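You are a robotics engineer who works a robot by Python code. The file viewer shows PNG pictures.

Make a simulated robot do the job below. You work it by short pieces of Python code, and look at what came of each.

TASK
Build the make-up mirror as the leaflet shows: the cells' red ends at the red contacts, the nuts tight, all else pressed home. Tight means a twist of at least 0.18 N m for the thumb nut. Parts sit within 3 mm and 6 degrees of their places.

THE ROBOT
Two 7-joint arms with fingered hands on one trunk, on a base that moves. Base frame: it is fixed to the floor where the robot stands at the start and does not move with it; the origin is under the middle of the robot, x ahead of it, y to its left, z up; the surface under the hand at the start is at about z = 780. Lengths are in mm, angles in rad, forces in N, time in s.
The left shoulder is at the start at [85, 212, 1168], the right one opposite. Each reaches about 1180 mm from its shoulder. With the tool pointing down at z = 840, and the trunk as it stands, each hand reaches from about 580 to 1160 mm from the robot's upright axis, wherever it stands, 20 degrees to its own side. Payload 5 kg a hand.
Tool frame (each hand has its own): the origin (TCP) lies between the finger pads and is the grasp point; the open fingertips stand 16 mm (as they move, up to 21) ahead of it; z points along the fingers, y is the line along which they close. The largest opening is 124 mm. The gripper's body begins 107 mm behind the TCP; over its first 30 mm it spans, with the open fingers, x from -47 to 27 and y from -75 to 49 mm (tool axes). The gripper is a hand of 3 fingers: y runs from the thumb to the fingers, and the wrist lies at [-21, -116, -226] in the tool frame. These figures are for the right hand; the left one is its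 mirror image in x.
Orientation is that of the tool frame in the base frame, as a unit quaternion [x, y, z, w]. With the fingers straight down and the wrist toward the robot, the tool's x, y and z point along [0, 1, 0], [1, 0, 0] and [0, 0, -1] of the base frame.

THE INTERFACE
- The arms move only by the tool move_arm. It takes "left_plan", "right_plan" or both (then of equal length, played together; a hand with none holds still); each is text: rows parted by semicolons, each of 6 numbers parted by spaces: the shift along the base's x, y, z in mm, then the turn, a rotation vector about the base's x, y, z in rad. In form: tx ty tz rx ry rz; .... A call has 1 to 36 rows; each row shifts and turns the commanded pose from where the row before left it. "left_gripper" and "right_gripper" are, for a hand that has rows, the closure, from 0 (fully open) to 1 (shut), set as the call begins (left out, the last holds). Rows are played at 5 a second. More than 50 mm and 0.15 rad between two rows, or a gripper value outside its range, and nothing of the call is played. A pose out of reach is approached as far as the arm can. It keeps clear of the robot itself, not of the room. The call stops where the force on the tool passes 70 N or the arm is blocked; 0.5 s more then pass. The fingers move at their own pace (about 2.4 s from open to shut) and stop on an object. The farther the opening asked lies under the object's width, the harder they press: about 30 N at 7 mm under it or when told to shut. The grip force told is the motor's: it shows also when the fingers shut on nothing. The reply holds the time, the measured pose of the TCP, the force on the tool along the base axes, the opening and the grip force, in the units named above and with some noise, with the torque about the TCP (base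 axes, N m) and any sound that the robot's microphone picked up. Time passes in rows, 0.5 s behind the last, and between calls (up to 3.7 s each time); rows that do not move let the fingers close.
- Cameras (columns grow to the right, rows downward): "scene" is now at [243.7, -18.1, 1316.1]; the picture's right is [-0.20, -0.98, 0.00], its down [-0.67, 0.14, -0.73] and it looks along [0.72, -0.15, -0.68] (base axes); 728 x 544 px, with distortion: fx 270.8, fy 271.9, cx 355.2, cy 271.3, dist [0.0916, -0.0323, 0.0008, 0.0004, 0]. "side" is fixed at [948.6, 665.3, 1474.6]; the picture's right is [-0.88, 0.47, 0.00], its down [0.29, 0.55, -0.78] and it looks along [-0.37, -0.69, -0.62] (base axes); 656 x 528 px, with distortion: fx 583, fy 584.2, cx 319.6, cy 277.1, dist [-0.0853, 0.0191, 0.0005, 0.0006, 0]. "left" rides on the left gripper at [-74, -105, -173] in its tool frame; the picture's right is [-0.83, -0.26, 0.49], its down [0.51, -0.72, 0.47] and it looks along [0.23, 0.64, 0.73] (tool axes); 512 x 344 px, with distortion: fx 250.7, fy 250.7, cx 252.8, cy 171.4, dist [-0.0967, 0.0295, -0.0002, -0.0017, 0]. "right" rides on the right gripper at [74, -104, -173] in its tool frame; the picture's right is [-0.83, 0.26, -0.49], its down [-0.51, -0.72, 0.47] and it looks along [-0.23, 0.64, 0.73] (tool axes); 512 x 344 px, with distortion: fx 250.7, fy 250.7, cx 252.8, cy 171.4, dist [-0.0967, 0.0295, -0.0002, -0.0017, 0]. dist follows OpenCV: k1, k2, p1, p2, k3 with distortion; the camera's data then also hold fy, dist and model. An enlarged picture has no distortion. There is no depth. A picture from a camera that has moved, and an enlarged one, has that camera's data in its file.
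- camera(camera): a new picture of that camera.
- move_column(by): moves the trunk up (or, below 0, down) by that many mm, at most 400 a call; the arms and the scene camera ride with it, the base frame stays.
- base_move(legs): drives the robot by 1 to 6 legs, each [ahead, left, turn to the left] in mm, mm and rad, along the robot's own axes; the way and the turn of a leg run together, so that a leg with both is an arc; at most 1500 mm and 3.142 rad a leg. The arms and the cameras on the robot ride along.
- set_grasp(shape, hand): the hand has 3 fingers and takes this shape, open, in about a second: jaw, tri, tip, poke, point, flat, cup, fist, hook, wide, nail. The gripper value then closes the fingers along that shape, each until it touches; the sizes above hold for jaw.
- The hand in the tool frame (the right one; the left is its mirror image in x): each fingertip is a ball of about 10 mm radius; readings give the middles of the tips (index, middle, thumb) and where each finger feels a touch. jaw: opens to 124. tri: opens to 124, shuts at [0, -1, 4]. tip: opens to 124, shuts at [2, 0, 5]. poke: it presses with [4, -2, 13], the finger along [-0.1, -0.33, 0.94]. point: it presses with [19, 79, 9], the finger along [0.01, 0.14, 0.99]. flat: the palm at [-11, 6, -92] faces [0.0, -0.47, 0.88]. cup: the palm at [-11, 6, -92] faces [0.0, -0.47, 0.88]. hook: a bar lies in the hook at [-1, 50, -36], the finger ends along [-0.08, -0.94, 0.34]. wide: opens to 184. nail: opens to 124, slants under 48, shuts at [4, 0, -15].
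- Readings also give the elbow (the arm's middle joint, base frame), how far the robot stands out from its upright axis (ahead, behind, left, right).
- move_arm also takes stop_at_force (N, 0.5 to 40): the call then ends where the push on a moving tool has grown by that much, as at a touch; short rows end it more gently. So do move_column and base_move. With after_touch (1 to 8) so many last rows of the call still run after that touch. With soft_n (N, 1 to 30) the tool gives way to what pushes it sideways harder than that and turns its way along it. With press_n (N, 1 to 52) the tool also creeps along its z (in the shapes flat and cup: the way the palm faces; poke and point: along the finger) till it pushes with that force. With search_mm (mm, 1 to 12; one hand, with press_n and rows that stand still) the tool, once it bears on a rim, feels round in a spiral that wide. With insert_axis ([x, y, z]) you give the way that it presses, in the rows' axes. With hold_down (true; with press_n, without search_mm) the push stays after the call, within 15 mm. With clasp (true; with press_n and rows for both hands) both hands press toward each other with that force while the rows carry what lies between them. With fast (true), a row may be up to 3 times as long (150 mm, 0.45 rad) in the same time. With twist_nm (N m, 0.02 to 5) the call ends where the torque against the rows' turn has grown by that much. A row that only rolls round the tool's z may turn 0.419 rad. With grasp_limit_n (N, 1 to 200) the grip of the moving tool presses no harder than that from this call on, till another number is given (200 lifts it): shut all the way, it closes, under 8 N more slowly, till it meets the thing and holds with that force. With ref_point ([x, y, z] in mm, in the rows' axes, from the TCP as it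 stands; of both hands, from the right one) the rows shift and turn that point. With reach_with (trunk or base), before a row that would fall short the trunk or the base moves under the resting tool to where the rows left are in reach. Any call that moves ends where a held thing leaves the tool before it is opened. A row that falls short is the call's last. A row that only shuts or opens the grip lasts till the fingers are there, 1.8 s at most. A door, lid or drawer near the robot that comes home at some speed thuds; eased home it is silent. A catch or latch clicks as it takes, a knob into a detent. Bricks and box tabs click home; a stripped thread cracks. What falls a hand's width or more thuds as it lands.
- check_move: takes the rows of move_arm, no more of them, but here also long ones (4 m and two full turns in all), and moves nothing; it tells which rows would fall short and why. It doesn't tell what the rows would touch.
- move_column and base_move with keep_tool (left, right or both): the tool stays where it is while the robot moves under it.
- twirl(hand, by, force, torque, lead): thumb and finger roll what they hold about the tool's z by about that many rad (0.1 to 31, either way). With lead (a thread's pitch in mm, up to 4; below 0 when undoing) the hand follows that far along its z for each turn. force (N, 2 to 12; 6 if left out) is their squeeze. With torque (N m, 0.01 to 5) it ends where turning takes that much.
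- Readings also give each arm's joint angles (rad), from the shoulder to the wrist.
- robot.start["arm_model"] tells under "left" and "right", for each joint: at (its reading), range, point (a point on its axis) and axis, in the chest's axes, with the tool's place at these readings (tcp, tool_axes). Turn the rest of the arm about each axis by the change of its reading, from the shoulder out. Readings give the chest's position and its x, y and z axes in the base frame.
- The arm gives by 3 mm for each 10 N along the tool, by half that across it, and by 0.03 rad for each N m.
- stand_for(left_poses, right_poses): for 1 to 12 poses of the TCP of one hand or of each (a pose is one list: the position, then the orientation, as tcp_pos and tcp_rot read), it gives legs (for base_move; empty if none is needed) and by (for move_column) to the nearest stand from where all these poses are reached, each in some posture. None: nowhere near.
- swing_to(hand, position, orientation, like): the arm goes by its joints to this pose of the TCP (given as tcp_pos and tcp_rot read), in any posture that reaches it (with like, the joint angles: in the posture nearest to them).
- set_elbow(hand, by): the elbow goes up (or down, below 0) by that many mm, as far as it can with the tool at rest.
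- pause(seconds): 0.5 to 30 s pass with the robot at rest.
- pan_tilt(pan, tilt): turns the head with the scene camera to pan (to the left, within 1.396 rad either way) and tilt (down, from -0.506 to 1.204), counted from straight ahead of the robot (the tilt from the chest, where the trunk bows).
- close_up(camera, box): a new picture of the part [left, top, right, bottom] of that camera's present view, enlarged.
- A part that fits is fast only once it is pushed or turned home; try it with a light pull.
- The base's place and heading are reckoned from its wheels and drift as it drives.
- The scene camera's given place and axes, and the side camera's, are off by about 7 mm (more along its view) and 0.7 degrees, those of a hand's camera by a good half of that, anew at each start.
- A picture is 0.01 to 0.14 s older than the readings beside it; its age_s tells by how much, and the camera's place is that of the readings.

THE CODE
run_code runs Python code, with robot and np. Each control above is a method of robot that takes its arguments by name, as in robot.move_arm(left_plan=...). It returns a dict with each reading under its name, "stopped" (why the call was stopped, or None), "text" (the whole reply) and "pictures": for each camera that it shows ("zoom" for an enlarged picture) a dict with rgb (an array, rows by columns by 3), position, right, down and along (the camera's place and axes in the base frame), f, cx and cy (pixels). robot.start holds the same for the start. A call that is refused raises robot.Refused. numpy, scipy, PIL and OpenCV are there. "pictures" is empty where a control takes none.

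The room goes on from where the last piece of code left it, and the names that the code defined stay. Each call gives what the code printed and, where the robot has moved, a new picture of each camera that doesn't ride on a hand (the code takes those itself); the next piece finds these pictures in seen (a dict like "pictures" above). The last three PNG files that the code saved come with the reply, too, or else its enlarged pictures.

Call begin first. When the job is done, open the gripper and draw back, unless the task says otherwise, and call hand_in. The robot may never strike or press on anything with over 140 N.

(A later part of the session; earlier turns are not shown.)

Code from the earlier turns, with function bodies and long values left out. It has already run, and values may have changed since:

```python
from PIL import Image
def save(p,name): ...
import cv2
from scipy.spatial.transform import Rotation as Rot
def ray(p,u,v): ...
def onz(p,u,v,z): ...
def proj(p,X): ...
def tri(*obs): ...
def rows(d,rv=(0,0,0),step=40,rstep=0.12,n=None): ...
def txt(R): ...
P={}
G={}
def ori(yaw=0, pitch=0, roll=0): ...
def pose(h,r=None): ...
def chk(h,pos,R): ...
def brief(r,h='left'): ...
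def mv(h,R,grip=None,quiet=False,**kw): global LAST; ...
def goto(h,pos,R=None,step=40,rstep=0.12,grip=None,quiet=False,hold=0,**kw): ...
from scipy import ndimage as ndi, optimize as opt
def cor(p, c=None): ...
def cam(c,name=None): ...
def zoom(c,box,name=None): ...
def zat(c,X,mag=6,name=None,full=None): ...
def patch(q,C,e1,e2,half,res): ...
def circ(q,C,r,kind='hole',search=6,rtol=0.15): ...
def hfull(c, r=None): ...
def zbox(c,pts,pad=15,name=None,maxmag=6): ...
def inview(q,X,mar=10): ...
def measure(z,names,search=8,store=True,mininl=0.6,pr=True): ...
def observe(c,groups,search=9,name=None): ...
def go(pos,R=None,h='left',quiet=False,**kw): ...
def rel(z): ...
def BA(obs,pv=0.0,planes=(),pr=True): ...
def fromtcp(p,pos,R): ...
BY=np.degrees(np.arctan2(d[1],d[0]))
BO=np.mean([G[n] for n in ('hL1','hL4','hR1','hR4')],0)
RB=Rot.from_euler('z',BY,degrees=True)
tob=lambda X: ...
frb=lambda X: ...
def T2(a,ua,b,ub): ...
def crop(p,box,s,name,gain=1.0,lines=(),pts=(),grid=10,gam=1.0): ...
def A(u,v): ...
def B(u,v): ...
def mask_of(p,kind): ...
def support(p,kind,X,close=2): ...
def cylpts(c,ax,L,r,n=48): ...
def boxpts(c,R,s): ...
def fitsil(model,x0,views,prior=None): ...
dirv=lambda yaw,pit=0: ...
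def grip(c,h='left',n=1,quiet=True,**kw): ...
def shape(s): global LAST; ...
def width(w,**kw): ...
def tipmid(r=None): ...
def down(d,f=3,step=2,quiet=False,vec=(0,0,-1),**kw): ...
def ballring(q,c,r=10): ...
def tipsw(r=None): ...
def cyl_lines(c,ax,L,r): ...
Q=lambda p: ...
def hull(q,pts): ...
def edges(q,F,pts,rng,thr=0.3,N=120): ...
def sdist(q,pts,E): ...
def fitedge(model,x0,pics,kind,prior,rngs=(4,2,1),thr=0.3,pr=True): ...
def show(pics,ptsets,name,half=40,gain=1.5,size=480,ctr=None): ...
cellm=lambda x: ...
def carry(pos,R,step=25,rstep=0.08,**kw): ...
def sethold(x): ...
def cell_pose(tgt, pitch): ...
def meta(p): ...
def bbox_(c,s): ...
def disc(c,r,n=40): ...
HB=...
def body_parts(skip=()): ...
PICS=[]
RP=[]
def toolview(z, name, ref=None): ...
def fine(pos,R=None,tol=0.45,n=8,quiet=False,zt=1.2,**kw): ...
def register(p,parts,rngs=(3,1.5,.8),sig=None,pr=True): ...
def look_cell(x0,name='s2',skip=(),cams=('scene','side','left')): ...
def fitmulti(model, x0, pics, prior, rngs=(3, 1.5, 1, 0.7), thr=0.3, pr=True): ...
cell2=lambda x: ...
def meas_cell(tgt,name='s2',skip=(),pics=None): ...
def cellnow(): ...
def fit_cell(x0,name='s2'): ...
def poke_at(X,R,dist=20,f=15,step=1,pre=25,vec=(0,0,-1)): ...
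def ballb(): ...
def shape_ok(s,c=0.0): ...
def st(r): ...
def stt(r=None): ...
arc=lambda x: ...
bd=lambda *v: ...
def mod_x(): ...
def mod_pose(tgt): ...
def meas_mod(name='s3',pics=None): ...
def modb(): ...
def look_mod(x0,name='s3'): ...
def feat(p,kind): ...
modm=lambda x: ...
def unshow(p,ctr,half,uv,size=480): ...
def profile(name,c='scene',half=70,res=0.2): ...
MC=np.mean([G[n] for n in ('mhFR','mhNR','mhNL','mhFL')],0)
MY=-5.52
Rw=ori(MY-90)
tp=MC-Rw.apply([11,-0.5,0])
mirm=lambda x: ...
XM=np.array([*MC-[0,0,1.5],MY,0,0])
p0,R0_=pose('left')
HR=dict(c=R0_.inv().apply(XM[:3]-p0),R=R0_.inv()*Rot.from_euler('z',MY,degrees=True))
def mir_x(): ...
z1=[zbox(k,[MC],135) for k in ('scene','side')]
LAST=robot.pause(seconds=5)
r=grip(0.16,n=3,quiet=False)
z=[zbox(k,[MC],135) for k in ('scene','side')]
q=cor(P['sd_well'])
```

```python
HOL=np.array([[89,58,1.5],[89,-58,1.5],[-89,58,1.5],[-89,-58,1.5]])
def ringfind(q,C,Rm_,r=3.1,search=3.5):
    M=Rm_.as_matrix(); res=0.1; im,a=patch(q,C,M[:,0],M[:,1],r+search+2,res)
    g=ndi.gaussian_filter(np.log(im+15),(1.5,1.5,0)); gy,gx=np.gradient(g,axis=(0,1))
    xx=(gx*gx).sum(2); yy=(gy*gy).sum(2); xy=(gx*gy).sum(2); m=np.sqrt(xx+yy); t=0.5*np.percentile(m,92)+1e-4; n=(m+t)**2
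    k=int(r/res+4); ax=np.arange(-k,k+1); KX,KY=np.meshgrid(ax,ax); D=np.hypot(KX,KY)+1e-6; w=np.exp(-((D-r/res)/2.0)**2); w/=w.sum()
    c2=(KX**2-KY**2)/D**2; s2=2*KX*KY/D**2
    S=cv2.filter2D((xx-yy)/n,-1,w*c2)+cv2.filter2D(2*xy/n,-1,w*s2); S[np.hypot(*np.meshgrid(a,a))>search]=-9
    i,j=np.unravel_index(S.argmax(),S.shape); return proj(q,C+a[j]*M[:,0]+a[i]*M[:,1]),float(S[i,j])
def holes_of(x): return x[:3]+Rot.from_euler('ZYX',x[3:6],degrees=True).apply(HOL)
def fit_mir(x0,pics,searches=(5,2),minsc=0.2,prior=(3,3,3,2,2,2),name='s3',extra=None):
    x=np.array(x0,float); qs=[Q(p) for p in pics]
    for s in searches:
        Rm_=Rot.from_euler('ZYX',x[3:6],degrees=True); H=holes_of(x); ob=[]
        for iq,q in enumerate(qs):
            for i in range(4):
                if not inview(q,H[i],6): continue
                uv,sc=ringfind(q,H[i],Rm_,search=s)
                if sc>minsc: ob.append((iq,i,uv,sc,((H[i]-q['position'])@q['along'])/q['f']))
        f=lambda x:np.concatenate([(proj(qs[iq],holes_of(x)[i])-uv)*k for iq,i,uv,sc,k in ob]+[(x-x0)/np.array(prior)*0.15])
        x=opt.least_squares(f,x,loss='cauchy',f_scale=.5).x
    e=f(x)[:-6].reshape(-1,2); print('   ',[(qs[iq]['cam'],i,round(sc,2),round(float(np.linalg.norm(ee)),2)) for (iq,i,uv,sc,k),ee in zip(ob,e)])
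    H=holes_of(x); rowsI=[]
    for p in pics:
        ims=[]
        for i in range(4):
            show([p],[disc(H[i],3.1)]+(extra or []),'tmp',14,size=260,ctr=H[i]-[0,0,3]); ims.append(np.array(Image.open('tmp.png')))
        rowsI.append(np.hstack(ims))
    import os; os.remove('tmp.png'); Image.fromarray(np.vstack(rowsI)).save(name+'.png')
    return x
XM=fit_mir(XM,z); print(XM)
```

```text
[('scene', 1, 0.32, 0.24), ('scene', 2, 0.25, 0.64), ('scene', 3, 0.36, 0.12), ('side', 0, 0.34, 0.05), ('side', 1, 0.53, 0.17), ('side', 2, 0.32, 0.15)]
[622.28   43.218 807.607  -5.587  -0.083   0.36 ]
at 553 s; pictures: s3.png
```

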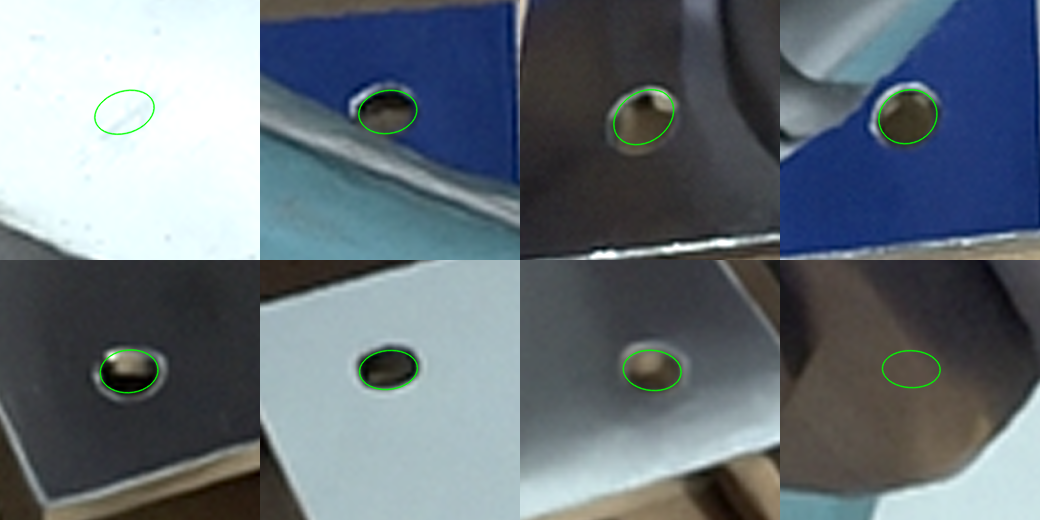

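```python
tp=XM[:3]-Rw.apply([2.5,-1.0,0]); print(tp)
fine([tp[0],tp[1],805.2],Rw,tol=.5,zt=.6)
r=grip(0.19,n=2,grasp_limit_n=6)
r=grip(0.26,n=5,quiet=False,grasp_limit_n=8)
r=grip(0.30,n=4,quiet=False,grasp_limit_n=18); print(r['left_fingertips'])
p0,R0_=pose('left'); HR=dict(c=R0_.inv().apply(XM[:3]-p0),R=R0_.inv()*Rot.from_euler('z',XM[3],degrees=True)); print(HR['c'])
r=mv('left',rows([0,0,10],step=2.5)+[[0]*6]*3); print(r['left_fingertips'])
z=[zbox(k,[MC],135) for k in ('scene','side')]; x0=mir_x(); x=fit_mir(x0,z); print(x,x-x0)
```

```text
[619.695  42.463 807.607]
it 7 err [ 1.1 -1.   0.1] t=557.1 pos=[620.8  41.5 805.3] ypr=[-95.6  -0.1   0. ] F=[0.5, -0.3, -0.9] M=[-0.01, -0.01, -0.04] w=154.7 gf=0.1 elb=[436.4, 532.8, 1113.3] stop=None
t=560.2 pos=[620.8  41.4 805.5] ypr=[-95.6  -0.1   0. ] F=[1.1, 0.3, 0.6] M=[-0.02, 0.02, 0.02] w=144.0 gf=8.0 elb=[436.4, 532.8, 1113.3] stop=None
   left_touch: [[-8.3, 72.9, -3.7], [14.9, 73.3, -1.1], [-0.6, -73.4, -4.1]]
t=561.2 pos=[620.7  41.4 805.7] ypr=[-95.5  -0.1   0. ] F=[0.0, -0.3, 1.9] M=[-0.03, 0.02, 0.09] w=143.2 gf=17.8 elb=[436.4, 532.8, 1113.3] stop=None
   left_touch: [[-8.8, 72.5, -4.1], [15.1, 72.8, 0.5], [0.1, -73.3, -3.9]]
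[[-8.5, 79.9, -1.9], [15.2, 79.6, 0.0], [-0.2, -80.7, -2.9]]
[ 1.398 -1.957 -1.91 ]
t=562.8 pos=[619.3  42.5 815.4] ypr=[-95.6  -0.1   0. ] F=[0.1, 0.5, -3.0] M=[-0.02, -0.01, 0.03] w=142.8 gf=17.9 elb=[436.9, 536.9, 1118.0] stop=None
   left_touch: [[-9.5, 71.4, -2.4], [15.6, 72.4, 0.1], [0.4, -73.9, -2.6]]
[[-8.3, 79.7, -1.2], [15.2, 79.6, 0.0], [0.8, -82.8, -3.1]]
    [('scene', 2, 0.27, 0.41), ('scene', 3, 0.29, 0.25), ('side', 0, 0.28, 0.26), ('side', 1, 0.51, 0.1)]
[622.632  42.317 816.391  -5.391  -0.982  -0.052] [ 1.749 -1.998 -0.915  0.31  -0.982 -0.052]
at 563 s; pictures: scene, side, s3.png
```

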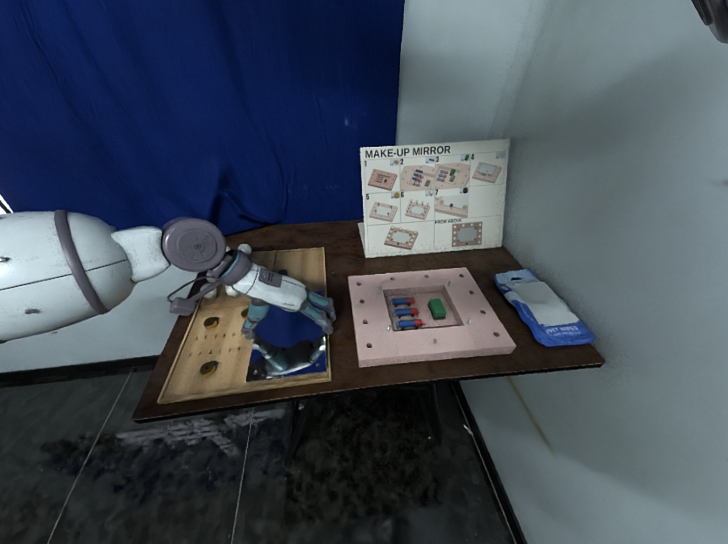

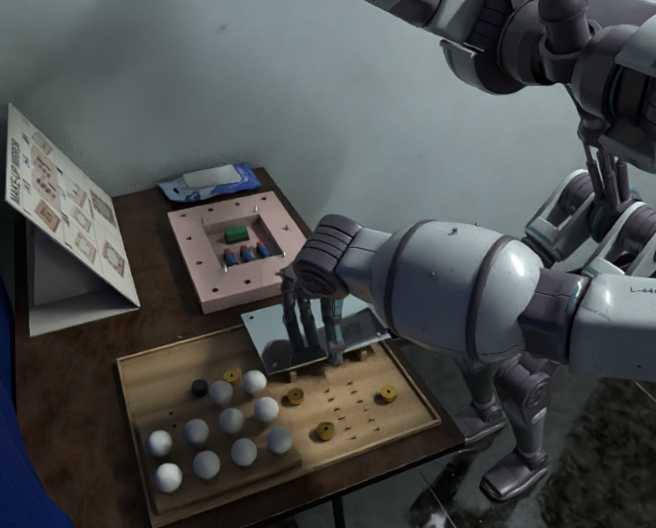

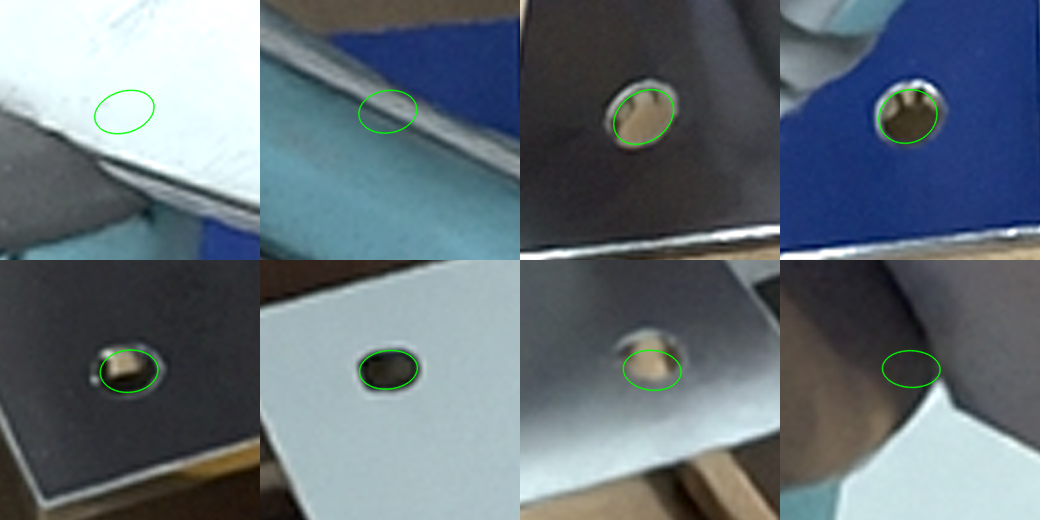

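```python
HR['c']=np.array([2.8,-0.8,-1.5])
def mir_pose(tgt):
    R=Rot.from_euler('z',BY+90,degrees=True)*HR['R'].inv(); return np.array(tgt)-R.apply(HR['c']),R
tp,Rt=mir_pose(frb([0,0,26])); p,R=pose('left')
up=np.array([p[0]-5,p[1]-25,852]); ov=np.array([tp[0],tp[1],852])
ease=lambda n:np.diff((1-np.cos(np.linspace(0,np.pi,n+1)))/2)
rv=(Rt*R.inv()).as_rotvec()
RR=[list((up-p)*e)+[0,0,0] for e in ease(6)]+[list((ov-up)*e)+list(rv*e) for e in ease(24)]+[list((tp-ov)*e)+[0,0,0] for e in ease(4)]+[[0]*6]
c=robot.check_move(left_plan=txt(RR))['text']; print(c)
if c.startswith('every'):
    r=mv('left',RR); print(r['left_fingertips'])
STUD=[cylpts(frb([a,b,7.5]),[0,0,1],15,2.5) for a in (58,-58) for b in (89,-89)]
def meas_mir(name='s3',pics=None,**kw):
    x0=mir_x(); cs=[frb([a,b,c]) for a in (95,-95) for b in (138,-138) for c in (0,)]
    if pics is None: pics=[zbox('scene',cs,8),zbox('side',cs,8),cam('left')]
    PICS[:]=pics; RP[:]=[register(a,body_parts(('red0','red1','red2','sock'))) for a in pics]
    x=fit_mir(x0,RP,name=name,extra=STUD,**kw); print('mirror body',tob(x[:3]).round(2),'yaw err %.2f'%(x[3]-BY-90),'tilts',x[4:].round(2),'moved',(x-x0).round(1)); print(np.array([tob(h) for h in holes_of(x)]).round(1).tolist())
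    return x
SCN=[cam('scene')]
x=meas_mir(); show(RP,[mirm(x)],'s2',150,size=520)
```

```text
every row is in reach
left fingertips at the last pose, as now bent (base frame): [[707.0, -278.0, 836.0], [710.0, -255.0, 835.0], [547.0, -254.0, 838.0]]
t=570.2 pos=[ 629.1 -261.7  834.8] ypr=[-5.8 -0.3  0.2] F=[0.7, -0.7, -2.5] M=[0.0, 0.0, 0.0] w=142.9 gf=17.9 elb=[558.3, 210.6, 1095.2] stop=None
   left_touch: [[-9.1, 72.8, -3.0], [14.8, 73.4, -0.4], [-0.7, -73.1, -3.6]]
[[-9.1, 78.8, -1.9], [15.2, 79.6, 0.0], [-0.1, -80.8, -2.1]]
   reg scene [ 0.07 -0.12  0.    0.37  0.14 -0.07] inl 235 / 240
   reg side [-0.07  0.03 -0.03 -1.03  0.31  0.3 ] inl 285 / 341
   reg left [-2.46  1.35 -0.02  0.01  0.2  -0.72] inl 162 / 368
    [('scene', 0, 0.35, 0.08), ('scene', 2, 0.31, 0.1), ('side', 0, 0.33, 0.18), ('side', 1, 0.23, 1.56), ('side', 2, 0.27, 0.12), ('left', 2, 0.26, 0.31), ('left', 3, 0.46, 0.41)]
mirror body [ 1.12 -1.25 24.94] yaw err -0.15 tilts [-0.85 -0.34] moved [ 0.1 -0.9 -1.3 -0.1 -0.7 -0.1]
[[-56.7, 87.9, 27.4], [59.3, 87.6, 28.1], [-57.1, -90.1, 24.8], [58.9, -90.4, 25.5]]
at 570 s; pictures: scene, side, s3.png, s2.png
```

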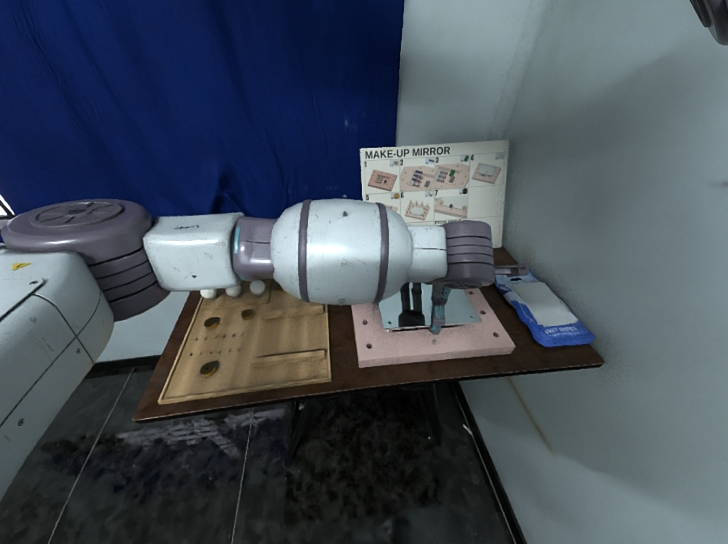

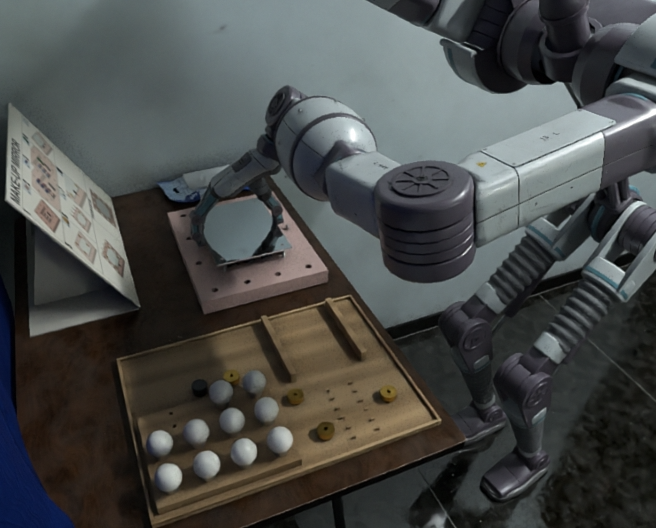

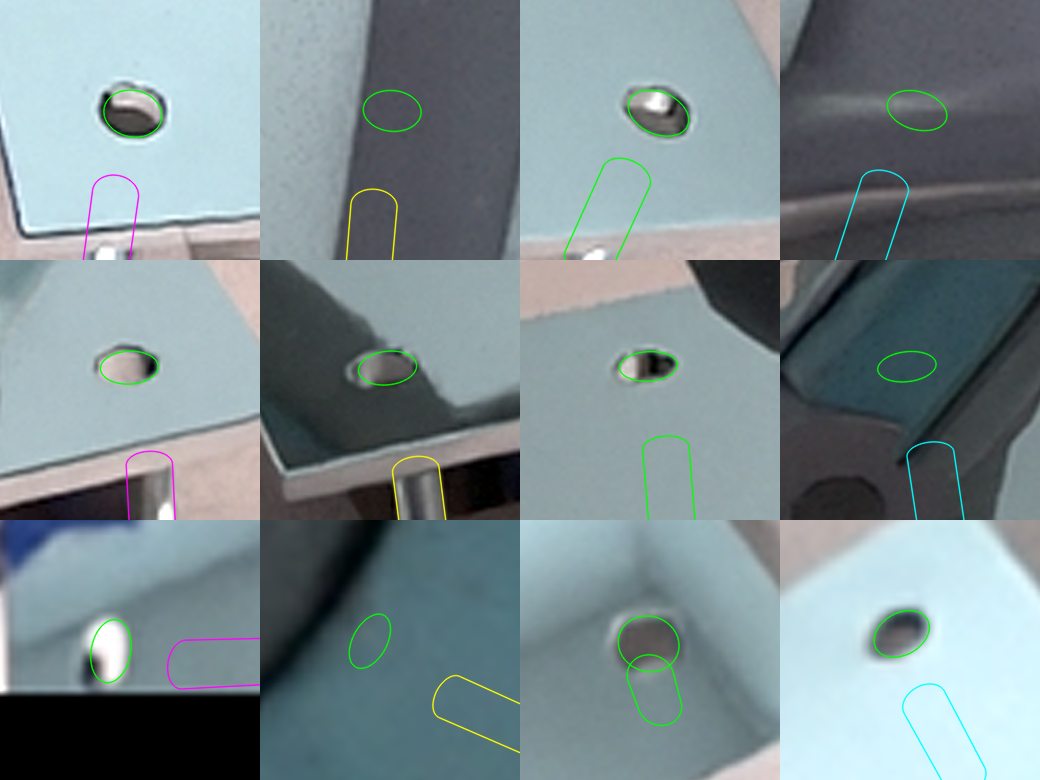

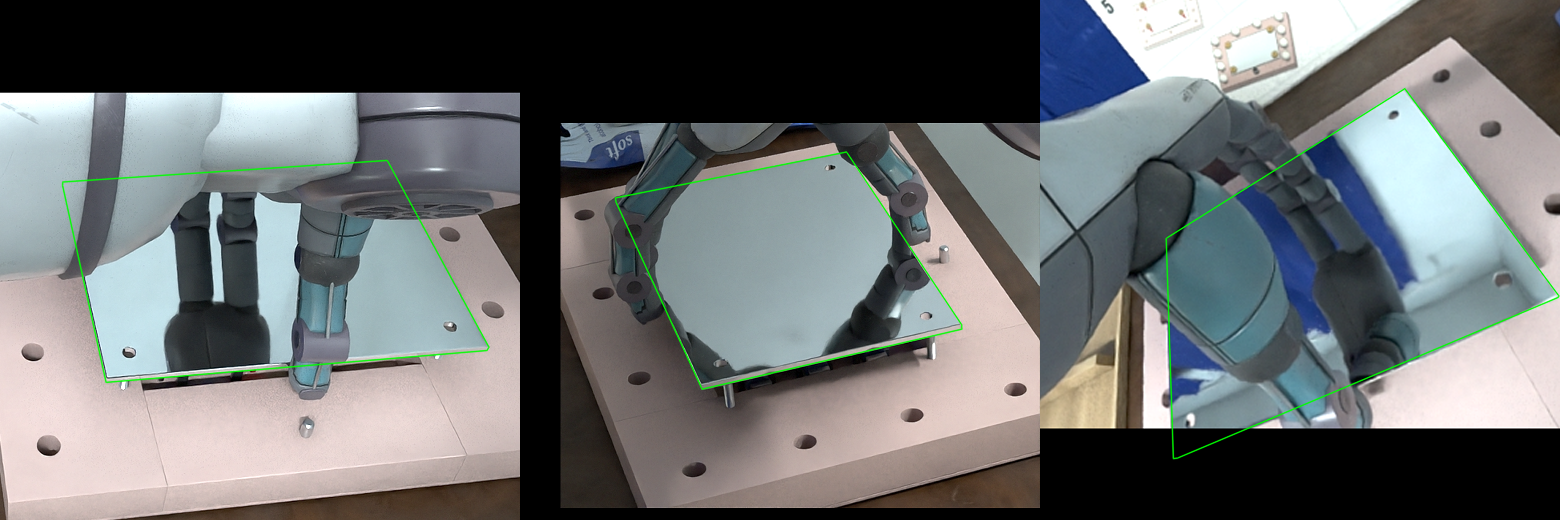

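```python
def setHR(x):
    p,R=pose('left'); HR.update(c=R.inv().apply(x[:3]-p),R=R.inv()*Rot.from_euler('ZYX',x[3:],degrees=True))
setHR(x); tp,Rt=mir_pose(frb([0,0,19.5]))
p,R=pose('left'); mv('left',rows(tp-p,(Rt*R.inv()).as_rotvec(),n=3),quiet=True)
fine(tp,Rt,tol=.5,n=4,zt=1.0)
x=meas_mir(searches=(3,1.5))
```

```text
it 3 err [ 1.5 -0.3 -0.1] t=573.0 pos=[ 629.6 -260.6  829.3] ypr=[-5.8 -0.  -0.8] F=[0.1, -0.2, -2.7] M=[-0.01, 0.0, -0.01] w=143.1 gf=17.9 elb=[557.7, 213.0, 1089.6] stop=None
   left_touch: [[-9.0, 73.4, -2.0], [15.2, 72.9, 0.1], [0.8, -73.8, -2.7]]
   reg scene [ 0.04 -0.12 -0.01  0.21  0.12 -0.2 ] inl 230 / 230
   reg side [-0.02  0.03 -0.08 -0.53 -0.67  0.73] inl 299 / 378
   reg left [-0.37  1.31 -0.27 -1.5  -1.96 -0.53] inl 199 / 350
    [('scene', 0, 0.29, 0.12), ('scene', 2, 0.32, 1.15), ('side', 0, 0.23, 0.2), ('side', 1, 0.27, 0.22), ('side', 2, 0.25, 0.48), ('left', 2, 0.32, 0.2), ('left', 3, 0.4, 0.25)]
mirror body [ 1.63 -0.05 19.45] yaw err -0.42 tilts [0.1  0.42] moved [ 0.1  0.   0.  -0.2 -0.   0.5]
[[-55.7, 89.4, 21.2], [60.3, 88.5, 20.4], [-57.0, -88.6, 21.5], [59.0, -89.5, 20.7]]
at 573 s; pictures: scene, side, s3.png
```

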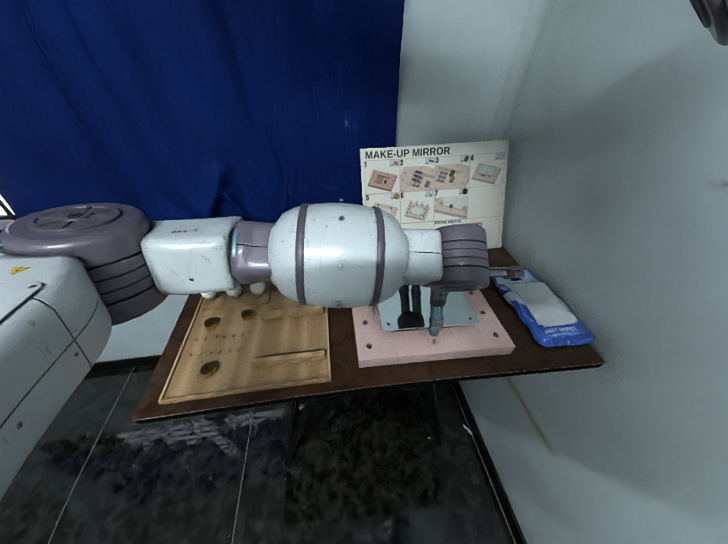

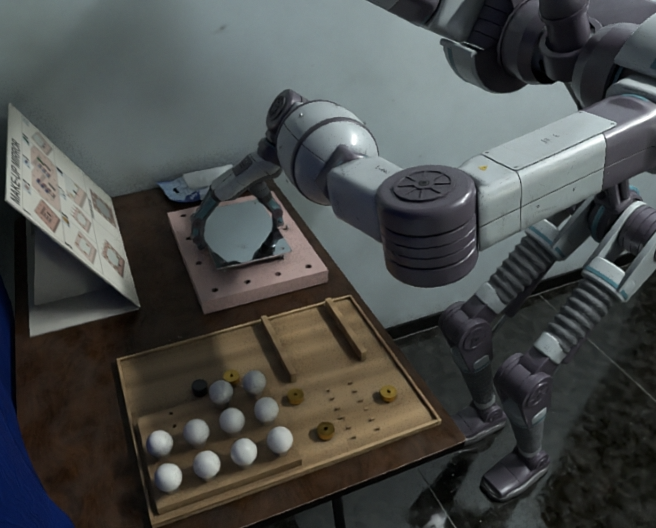

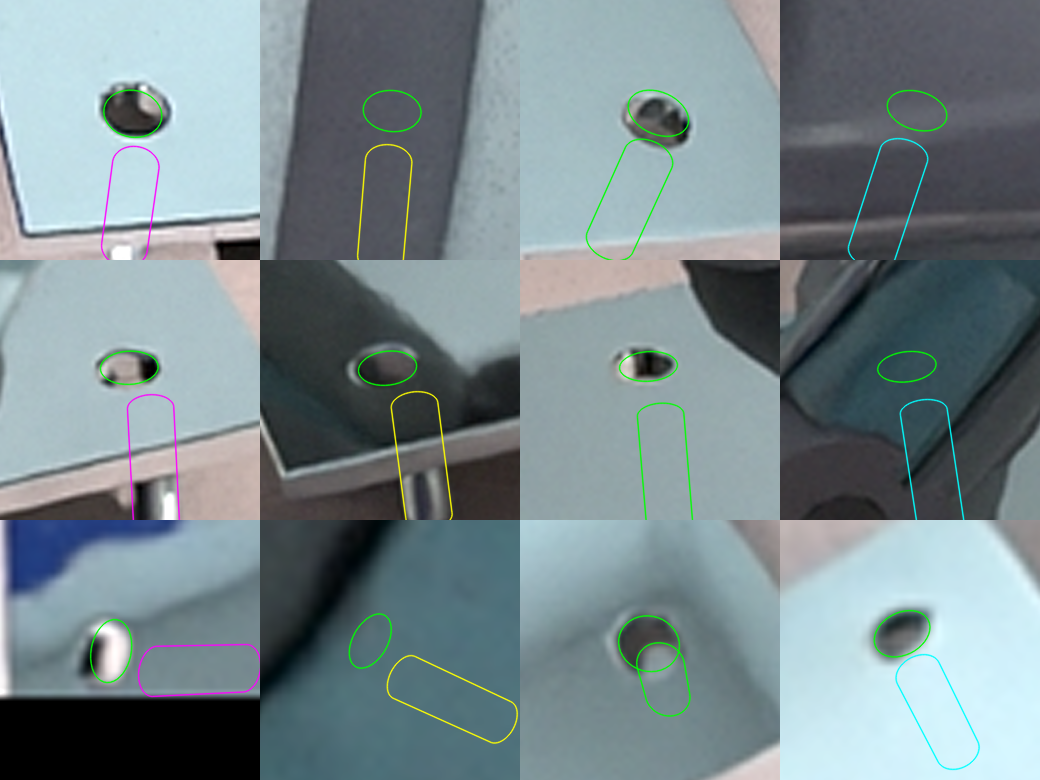

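```python
setHR(x); tp,Rt=mir_pose(frb([0,0,18.5]))
def mirb():
    x=mir_x(); print('mirror (from hand)',tob(x[:3]).round(1),round(x[3]-BY-90,2),x[4:].round(1))
p,R=pose('left'); rv=(Rt*R.inv()).as_rotvec(); mv('left',rows((tp-p)*0.8,[0,0,rv[2]],n=1),quiet=True); mirb()
for i in range(6):
    p,R=pose('left'); d=tp-p
    if np.linalg.norm(d[:2])<0.55: break
    mv('left',rows(d*0.6,n=1),quiet=True); mirb()
r=mv('left',rows([0,0,-9],step=.6),stop_at_force=3); mirb()
x=meas_mir(searches=(3,1.5))
```

```text
mirror (from hand) [ 0.5  0.3 17.9] 0.15 [0.1 0.4]
mirror (from hand) [-0.8 -1.1 18.7] 0.15 [0.1 0.4]
mirror (from hand) [-1.2  0.4 18. ] 0.15 [0.1 0.4]
mirror (from hand) [-0.5 -0.4 18.7] 0.15 [0.1 0.4]
mirror (from hand) [ 0.2  1.9 17.7] 0.15 [0.1 0.4]
mirror (from hand) [-0.6 -1.  17.8] 0.15 [0.1 0.4]
mirror (from hand) [ 1.6  0.4 19.1] 0.15 [0.1 0.4]
t=580.1 pos=[ 628.2 -259.7  821.6] ypr=[-5.4 -0.3 -0.7] F=[0.0, -0.8, -1.1] M=[0.01, -0.12, -0.05] w=142.8 gf=17.6 elb=[557.4, 212.4, 1091.5] stop=None
   left_touch: [[-9.1, 71.3, -2.1], [16.8, 75.1, 1.7], [-0.5, -74.3, -3.3]]
mirror (from hand) [ 0.1  0.7 11.7] 0.07 [0.  0.2]
   reg scene [ 0.06 -0.07 -0.02 -0.08 -0.64  0.05] inl 187 / 205
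   reg side [-0.15  0.09 -0.07 -0.2  -0.05 -0.44] inl 344 / 373
   reg left [-0.01  0.88  0.13 -1.82 -1.51  0.34] inl 167 / 372
    [('scene', 0, 0.36, 0.66), ('scene', 2, 0.26, 0.26), ('side', 1, 0.27, 0.1), ('left', 2, 0.33, 0.38), ('left', 3, 0.29, 0.12)]
mirror body [ 0.22 -0.3  11.25] yaw err 0.49 tilts [-0.91 -0.43] moved [-0.  -1.  -0.5  0.4 -0.9 -0.6]
[[-58.5, 88.2, 13.7], [57.5, 89.1, 14.6], [-57.0, -89.8, 10.9], [59.0, -88.8, 11.8]]
at 580 s; pictures: scene, side, s3.png
```

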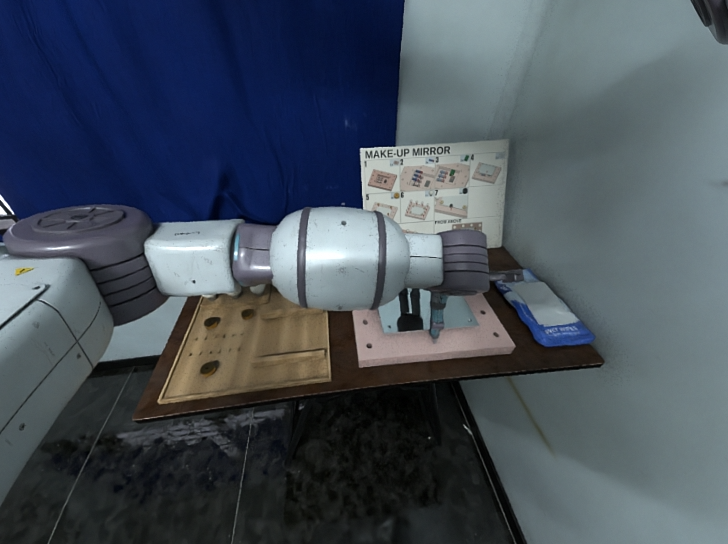

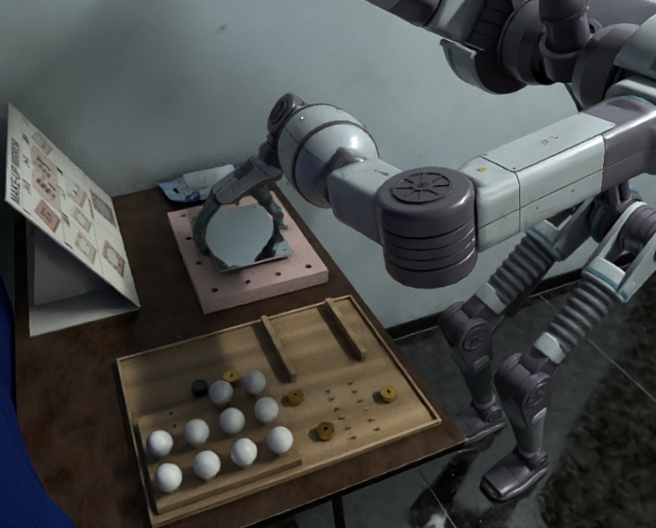

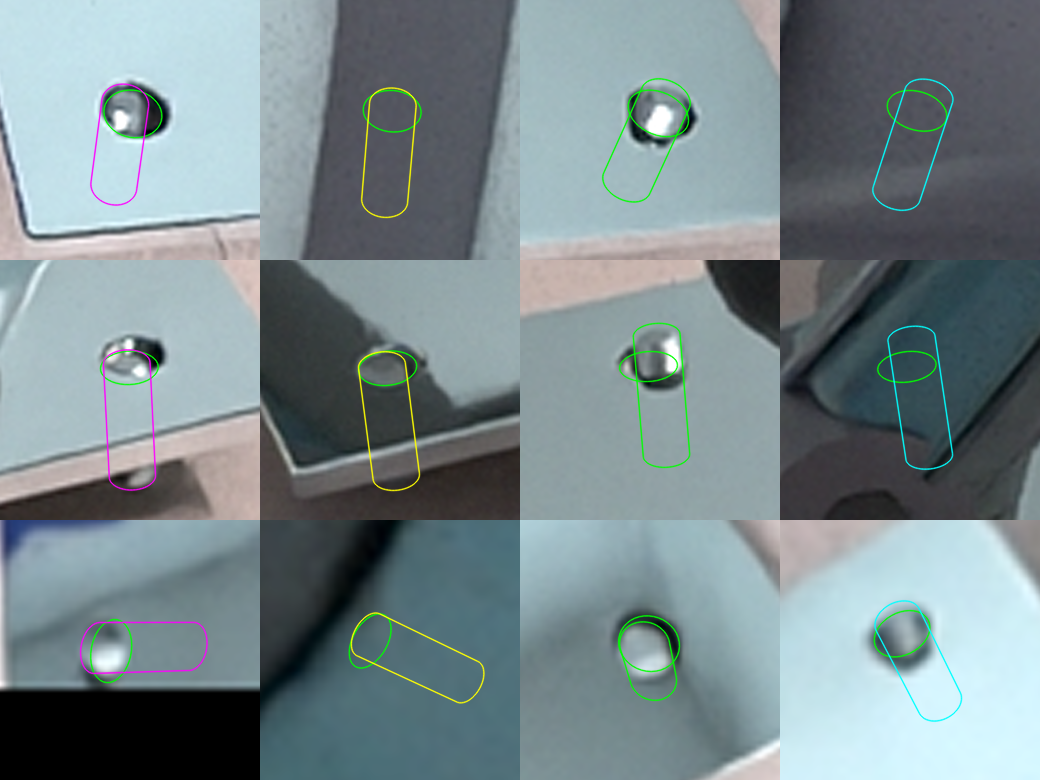

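```python
r=mv('left',rows([0,0,-2.5],step=.6),stop_at_force=4); mirb()
r=grip(0.205,n=4,quiet=False); print(r['left_fingertips'])
x0=np.r_[frb([0,0,1.5]),BY+90,0,0]
z=[zbox(k,[BO],135) for k in ('scene','side')]; show(z,[mirm(x0)],'s2',135,size=700)
```

```text
t=581.9 pos=[ 628.3 -261.4  819.5] ypr=[-5.3 -0.8 -0.4] F=[0.6, 0.1, -1.1] M=[0.02, -0.16, -0.01] w=142.7 gf=18.1 elb=[561.7, 213.7, 1089.5] stop=stopped in row 5 (left hand): the force on the tool changed by as much as was asked; the commanded pose now lies on the row's line, as far along as the tool got
   left_touch: [[-9.5, 72.0, -1.8], [16.4, 74.1, 1.8], [1.3, -74.2, -3.2]]
   stopped in row 5 (left hand): the force on the tool changed by as much as was asked; the commanded pose now lies on the row's line, as far along as the tool got
mirror (from hand) [ 0.4 -1.   9.7] 0.08 [-0.3 -0.4]
t=582.8 pos=[ 628.6 -261.7  819.3] ypr=[-5.4 -0.3 -0.9] F=[-0.4, -0.2, 0.5] M=[-0.01, 0.01, 0.0] w=145.2 gf=0.0 elb=[558.2, 214.8, 1086.0] stop=None
   left_touch: [-, [21.4, 84.2, 9.7], -]
[[-9.2, 81.6, -1.7], [15.2, 80.5, -1.3], [-0.1, -83.5, -4.2]]
at 583 s; pictures: scene, side, s2.png
```

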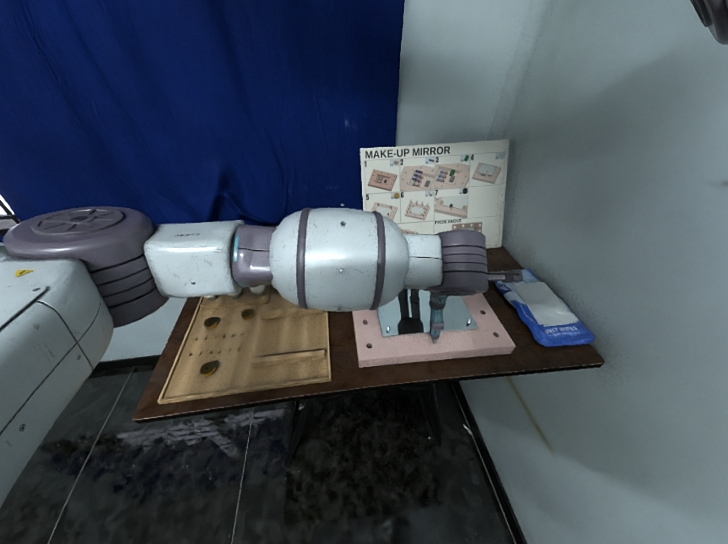

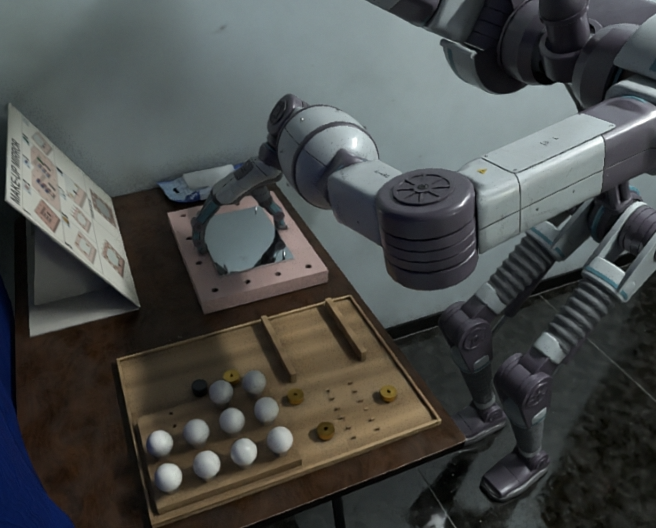

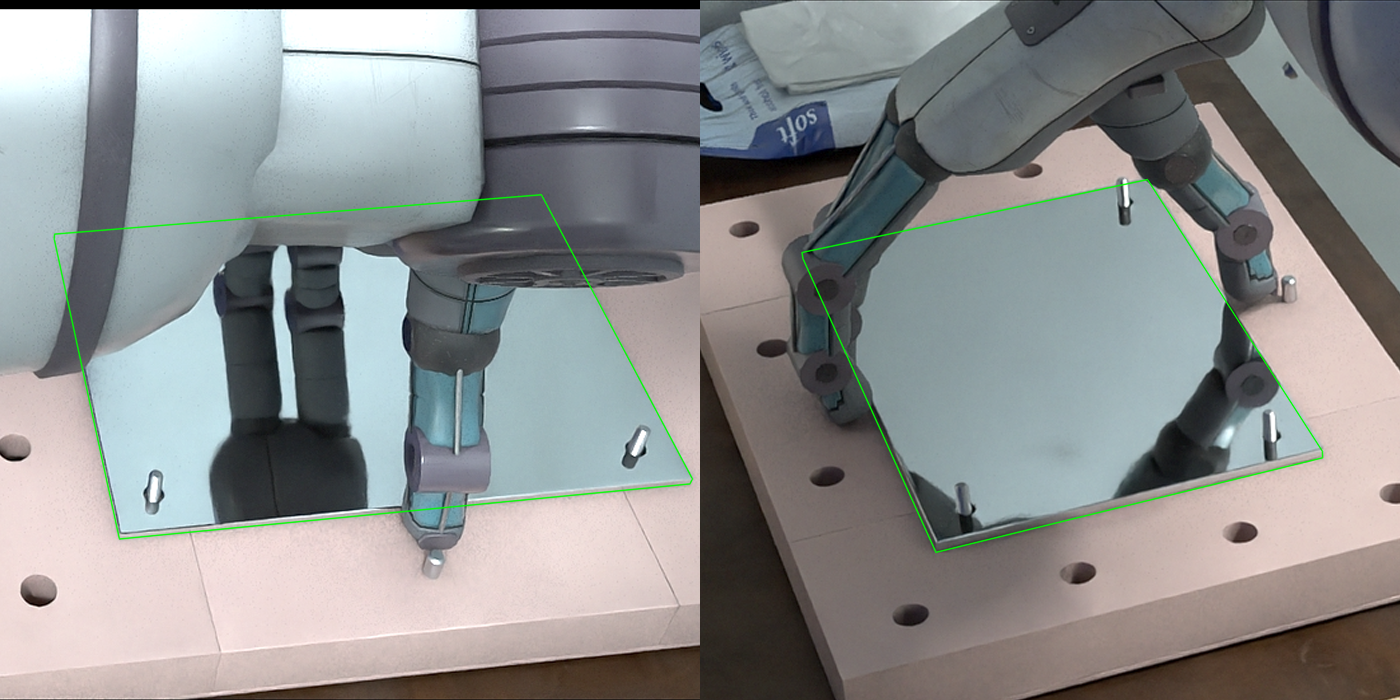

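```python
mv('left',rows([0,0,16],step=4)+rows([0,0,70],step=20),stop_at_force=6)
go((640,60,940),ori(-5))
SCN=[cam('scene')]
def body_parts(skip=()): return [(disc(frb([*v,0]),6.25),'dark') for n,v in HB.items() if n not in skip and n not in FILLED]
FILLED=set()
def locate_body(pr=True):
    global BO,BY,RB
    cs=[frb([a,b,0]) for a in (105,-95) for b in (138,-138)]
    z=[zbox('scene',cs,10),zbox('side',cs,10)]; pts=[];ref=[]
    for a in z:
        for n,v in HB.items():
            if n in FILLED: continue
            o=circ(cor(a),frb([*v,0]),6.25,'hole',4)
            if o['inl']>.7 and o['sc']>.6: pts.append(tob(o['X'])[:2]); ref.append(v)
    pts=np.array(pts);ref=np.array(ref,float); f=lambda x:(ref+x[:2]+np.radians(x[2])*np.c_[-ref[:,1],ref[:,0]]-pts).ravel()
    o=opt.least_squares(f,[0,0,0],loss='soft_l1',f_scale=.3); print('body shift',o.x.round(2),len(pts),'rms',np.sqrt((f(o.x)**2).mean()).round(2))
    if np.linalg.norm(o.x[:2])>0.5 or abs(o.x[2])>0.25:
        BO=frb([*o.x[:2],0]); BY+=o.x[2]; RB=Rot.from_euler('z',BY,degrees=True); print('body frame updated')
    return z
z=locate_body(); show(z,[mirm(np.r_[frb([0,0,1.5]),BY+90,0,0])],'s2',135,size=700)
t=shape_ok('tip',0.72); print(t,LAST['left_grip_width'])
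```

```text
t=586.9 pos=[ 627.9 -260.5  906.3] ypr=[-5.4 -0.2 -1. ] F=[0.2, -0.4, -0.9] M=[-0.01, -0.01, -0.01] w=146.2 gf=0.1 elb=[564.3, 215.8, 1132.0] stop=None
t=590.2 pos=[640.9  58.2 941.1] ypr=[-4.8  0.2  0.3] F=[-0.9, 0.1, -0.3] M=[0.0, -0.01, 0.0] w=146.2 gf=0.1 elb=[448.7, 521.7, 1157.7] stop=None
body shift [-0.04 -0.03  0.02] 19 rms 0.12
[[ -1.3  27.3   4.8]
 [ 13.4  -3.9 -56.3]
 [ -0.7 -28.2   3.7]] 33.5
at 594 s; pictures: scene, side, s2.png
```

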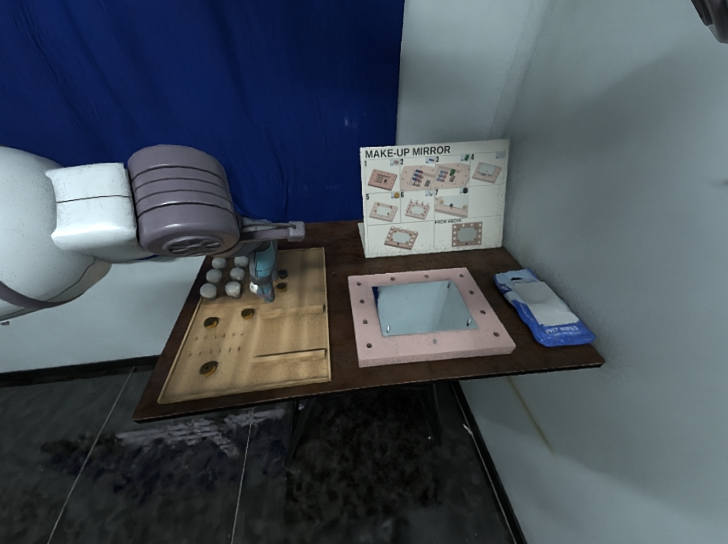

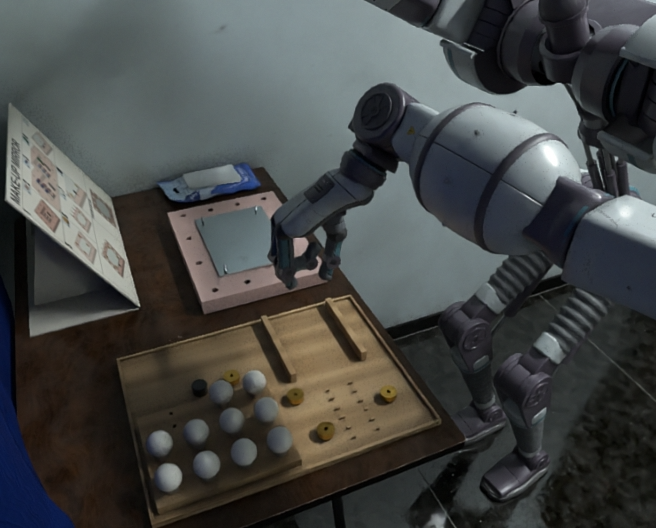

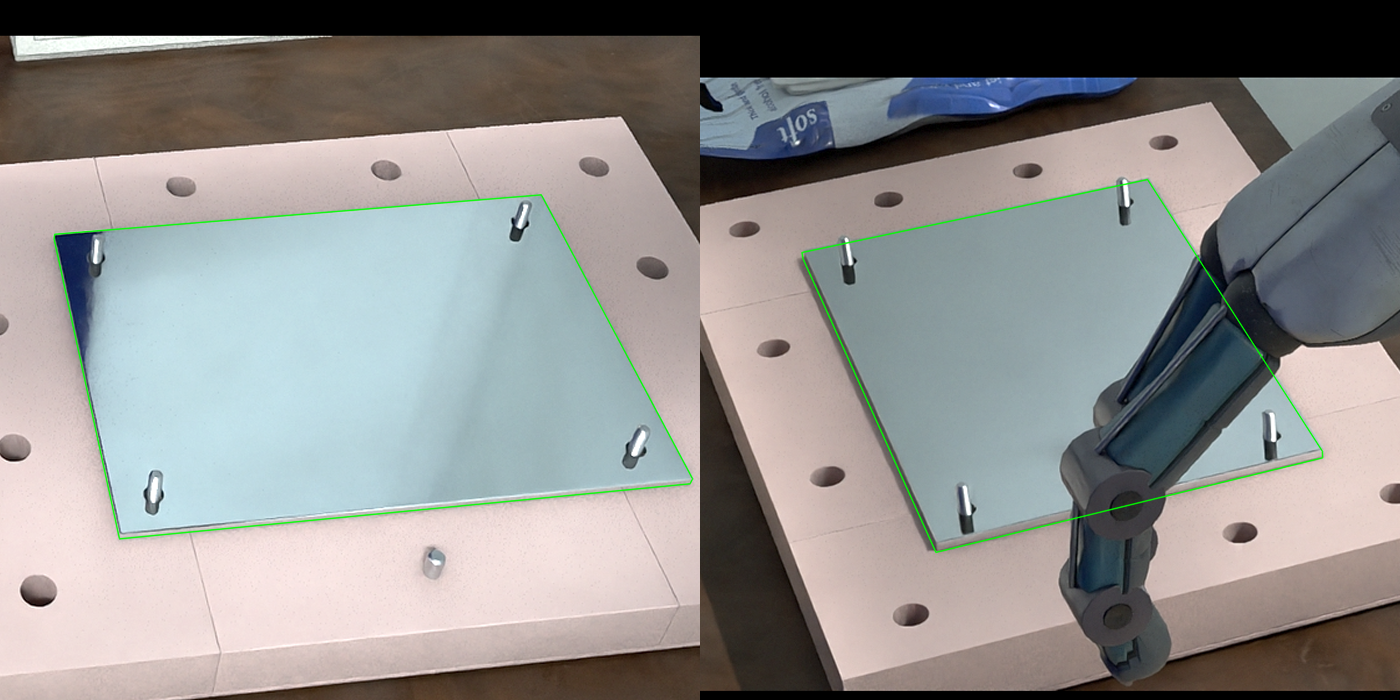

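```python
nutm=lambda x:cylpts(x[:3],Rot.from_euler('YX',x[3:5],degrees=True).apply([0,0,1.]),12.8,12.45)
HN_={}
def pick_small(c,yaw,w,f,ztouch,lim=8,off=(-1.2,-0.8,0)):
    R=ori(yaw); tp=np.array(c)-R.apply(off)
    if abs(LAST['left_grip_width']-w)>3.5: width(w)
    go((tp[0],tp[1],max(ztouch+45,865)),R,quiet=True); fine([tp[0],tp[1],ztouch+22],R,tol=.8,n=4,quiet=True); 
    r=down(14,3,2,quiet=True)
    if r['stopped']: raise RuntimeError('touched early')
    fine([tp[0],tp[1],ztouch+4],R,tol=.6,n=6)
    down(8,2.5,1,quiet=True)
    r=mv('left',[[0]*6]*2,press_n=2.5,quiet=True)
    r=grip(1.0,n=7,quiet=False,grasp_limit_n=lim,press_n=2.5); print(r['left_fingertips'])
    p0,R0_=pose('left'); HN_.update(c=R0_.inv().apply(np.array(c)-p0),ax=R0_.inv().apply([0,0,1.]))
    r=mv('left',rows([0,0,16],step=6)+rows([0,0,45],step=20)); print(r['left_fingertips'],HN_['c']); return r
r=pick_small(G['nut3']-[0,0,6.5],-45,34,2.5,802.5)
p,R=pose('left'); c=p+R.apply(HN_['c']); z=[zbox(k,[c],35) for k in ('scene','side','left')]
show(z,[nutm([*c,0,0])],'s3',35)
```

```text
it 5 err [-0.1 -0.2  0.1] t=603.2 pos=[583.2 204.1 806.6] ypr=[-44.6  -0.3  -0.2] F=[0.2, 0.3, -0.7] M=[-0.02, 0.0, 0.04] w=33.5 gf=0.0 elb=[265.1, 654.9, 1124.8] stop=None
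t=605.3 pos=[582.9 205.3 802.8] ypr=[-44.6  -0.3  -0.2] F=[0.9, 0.0, 0.2] M=[0.01, 0.01, -0.02] w=34.4 gf=0.0 elb=[260.9, 655.7, 1124.4] stop=stopped in row 8 (left hand): the force on the tool changed by as much as was asked; the commanded pose now lies on the row's line, as far along as the tool got
   stopped in row 8 (left hand): the force on the tool changed by as much as was asked; the commanded pose now lies on the row's line, as far along as the tool got
t=608.2 pos=[582.5 205.1 802.7] ypr=[-44.6  -0.4  -0.3] F=[0.3, 1.4, 2.2] M=[-0.06, -0.05, 0.04] w=20.0 gf=7.9 elb=[265.1, 656.5, 1121.8] stop=None
   left_touch: [[-1.9, 14.9, 8.3], -, [-2.1, -10.5, 4.4]]
[[-2.3, 19.6, 5.0], [12.4, -4.7, -68.0], [0.7, -19.9, 3.3]]
t=609.9 pos=[584.1 203.8 862.9] ypr=[-44.6  -0.3  -0.2] F=[0.6, -0.3, -0.3] M=[0.01, -0.01, 0.0] w=19.2 gf=7.7 elb=[259.0, 661.3, 1141.3] stop=None
   left_touch: [[-1.3, 12.7, 5.8], -, [-1.3, -11.0, 3.7]]
[[-2.3, 19.6, 5.0], [13.0, -2.0, -70.9], [0.7, -19.9, 3.3]] [-1.095  0.251 11.24 ]
at 610 s; pictures: scene, side, s3.png
```

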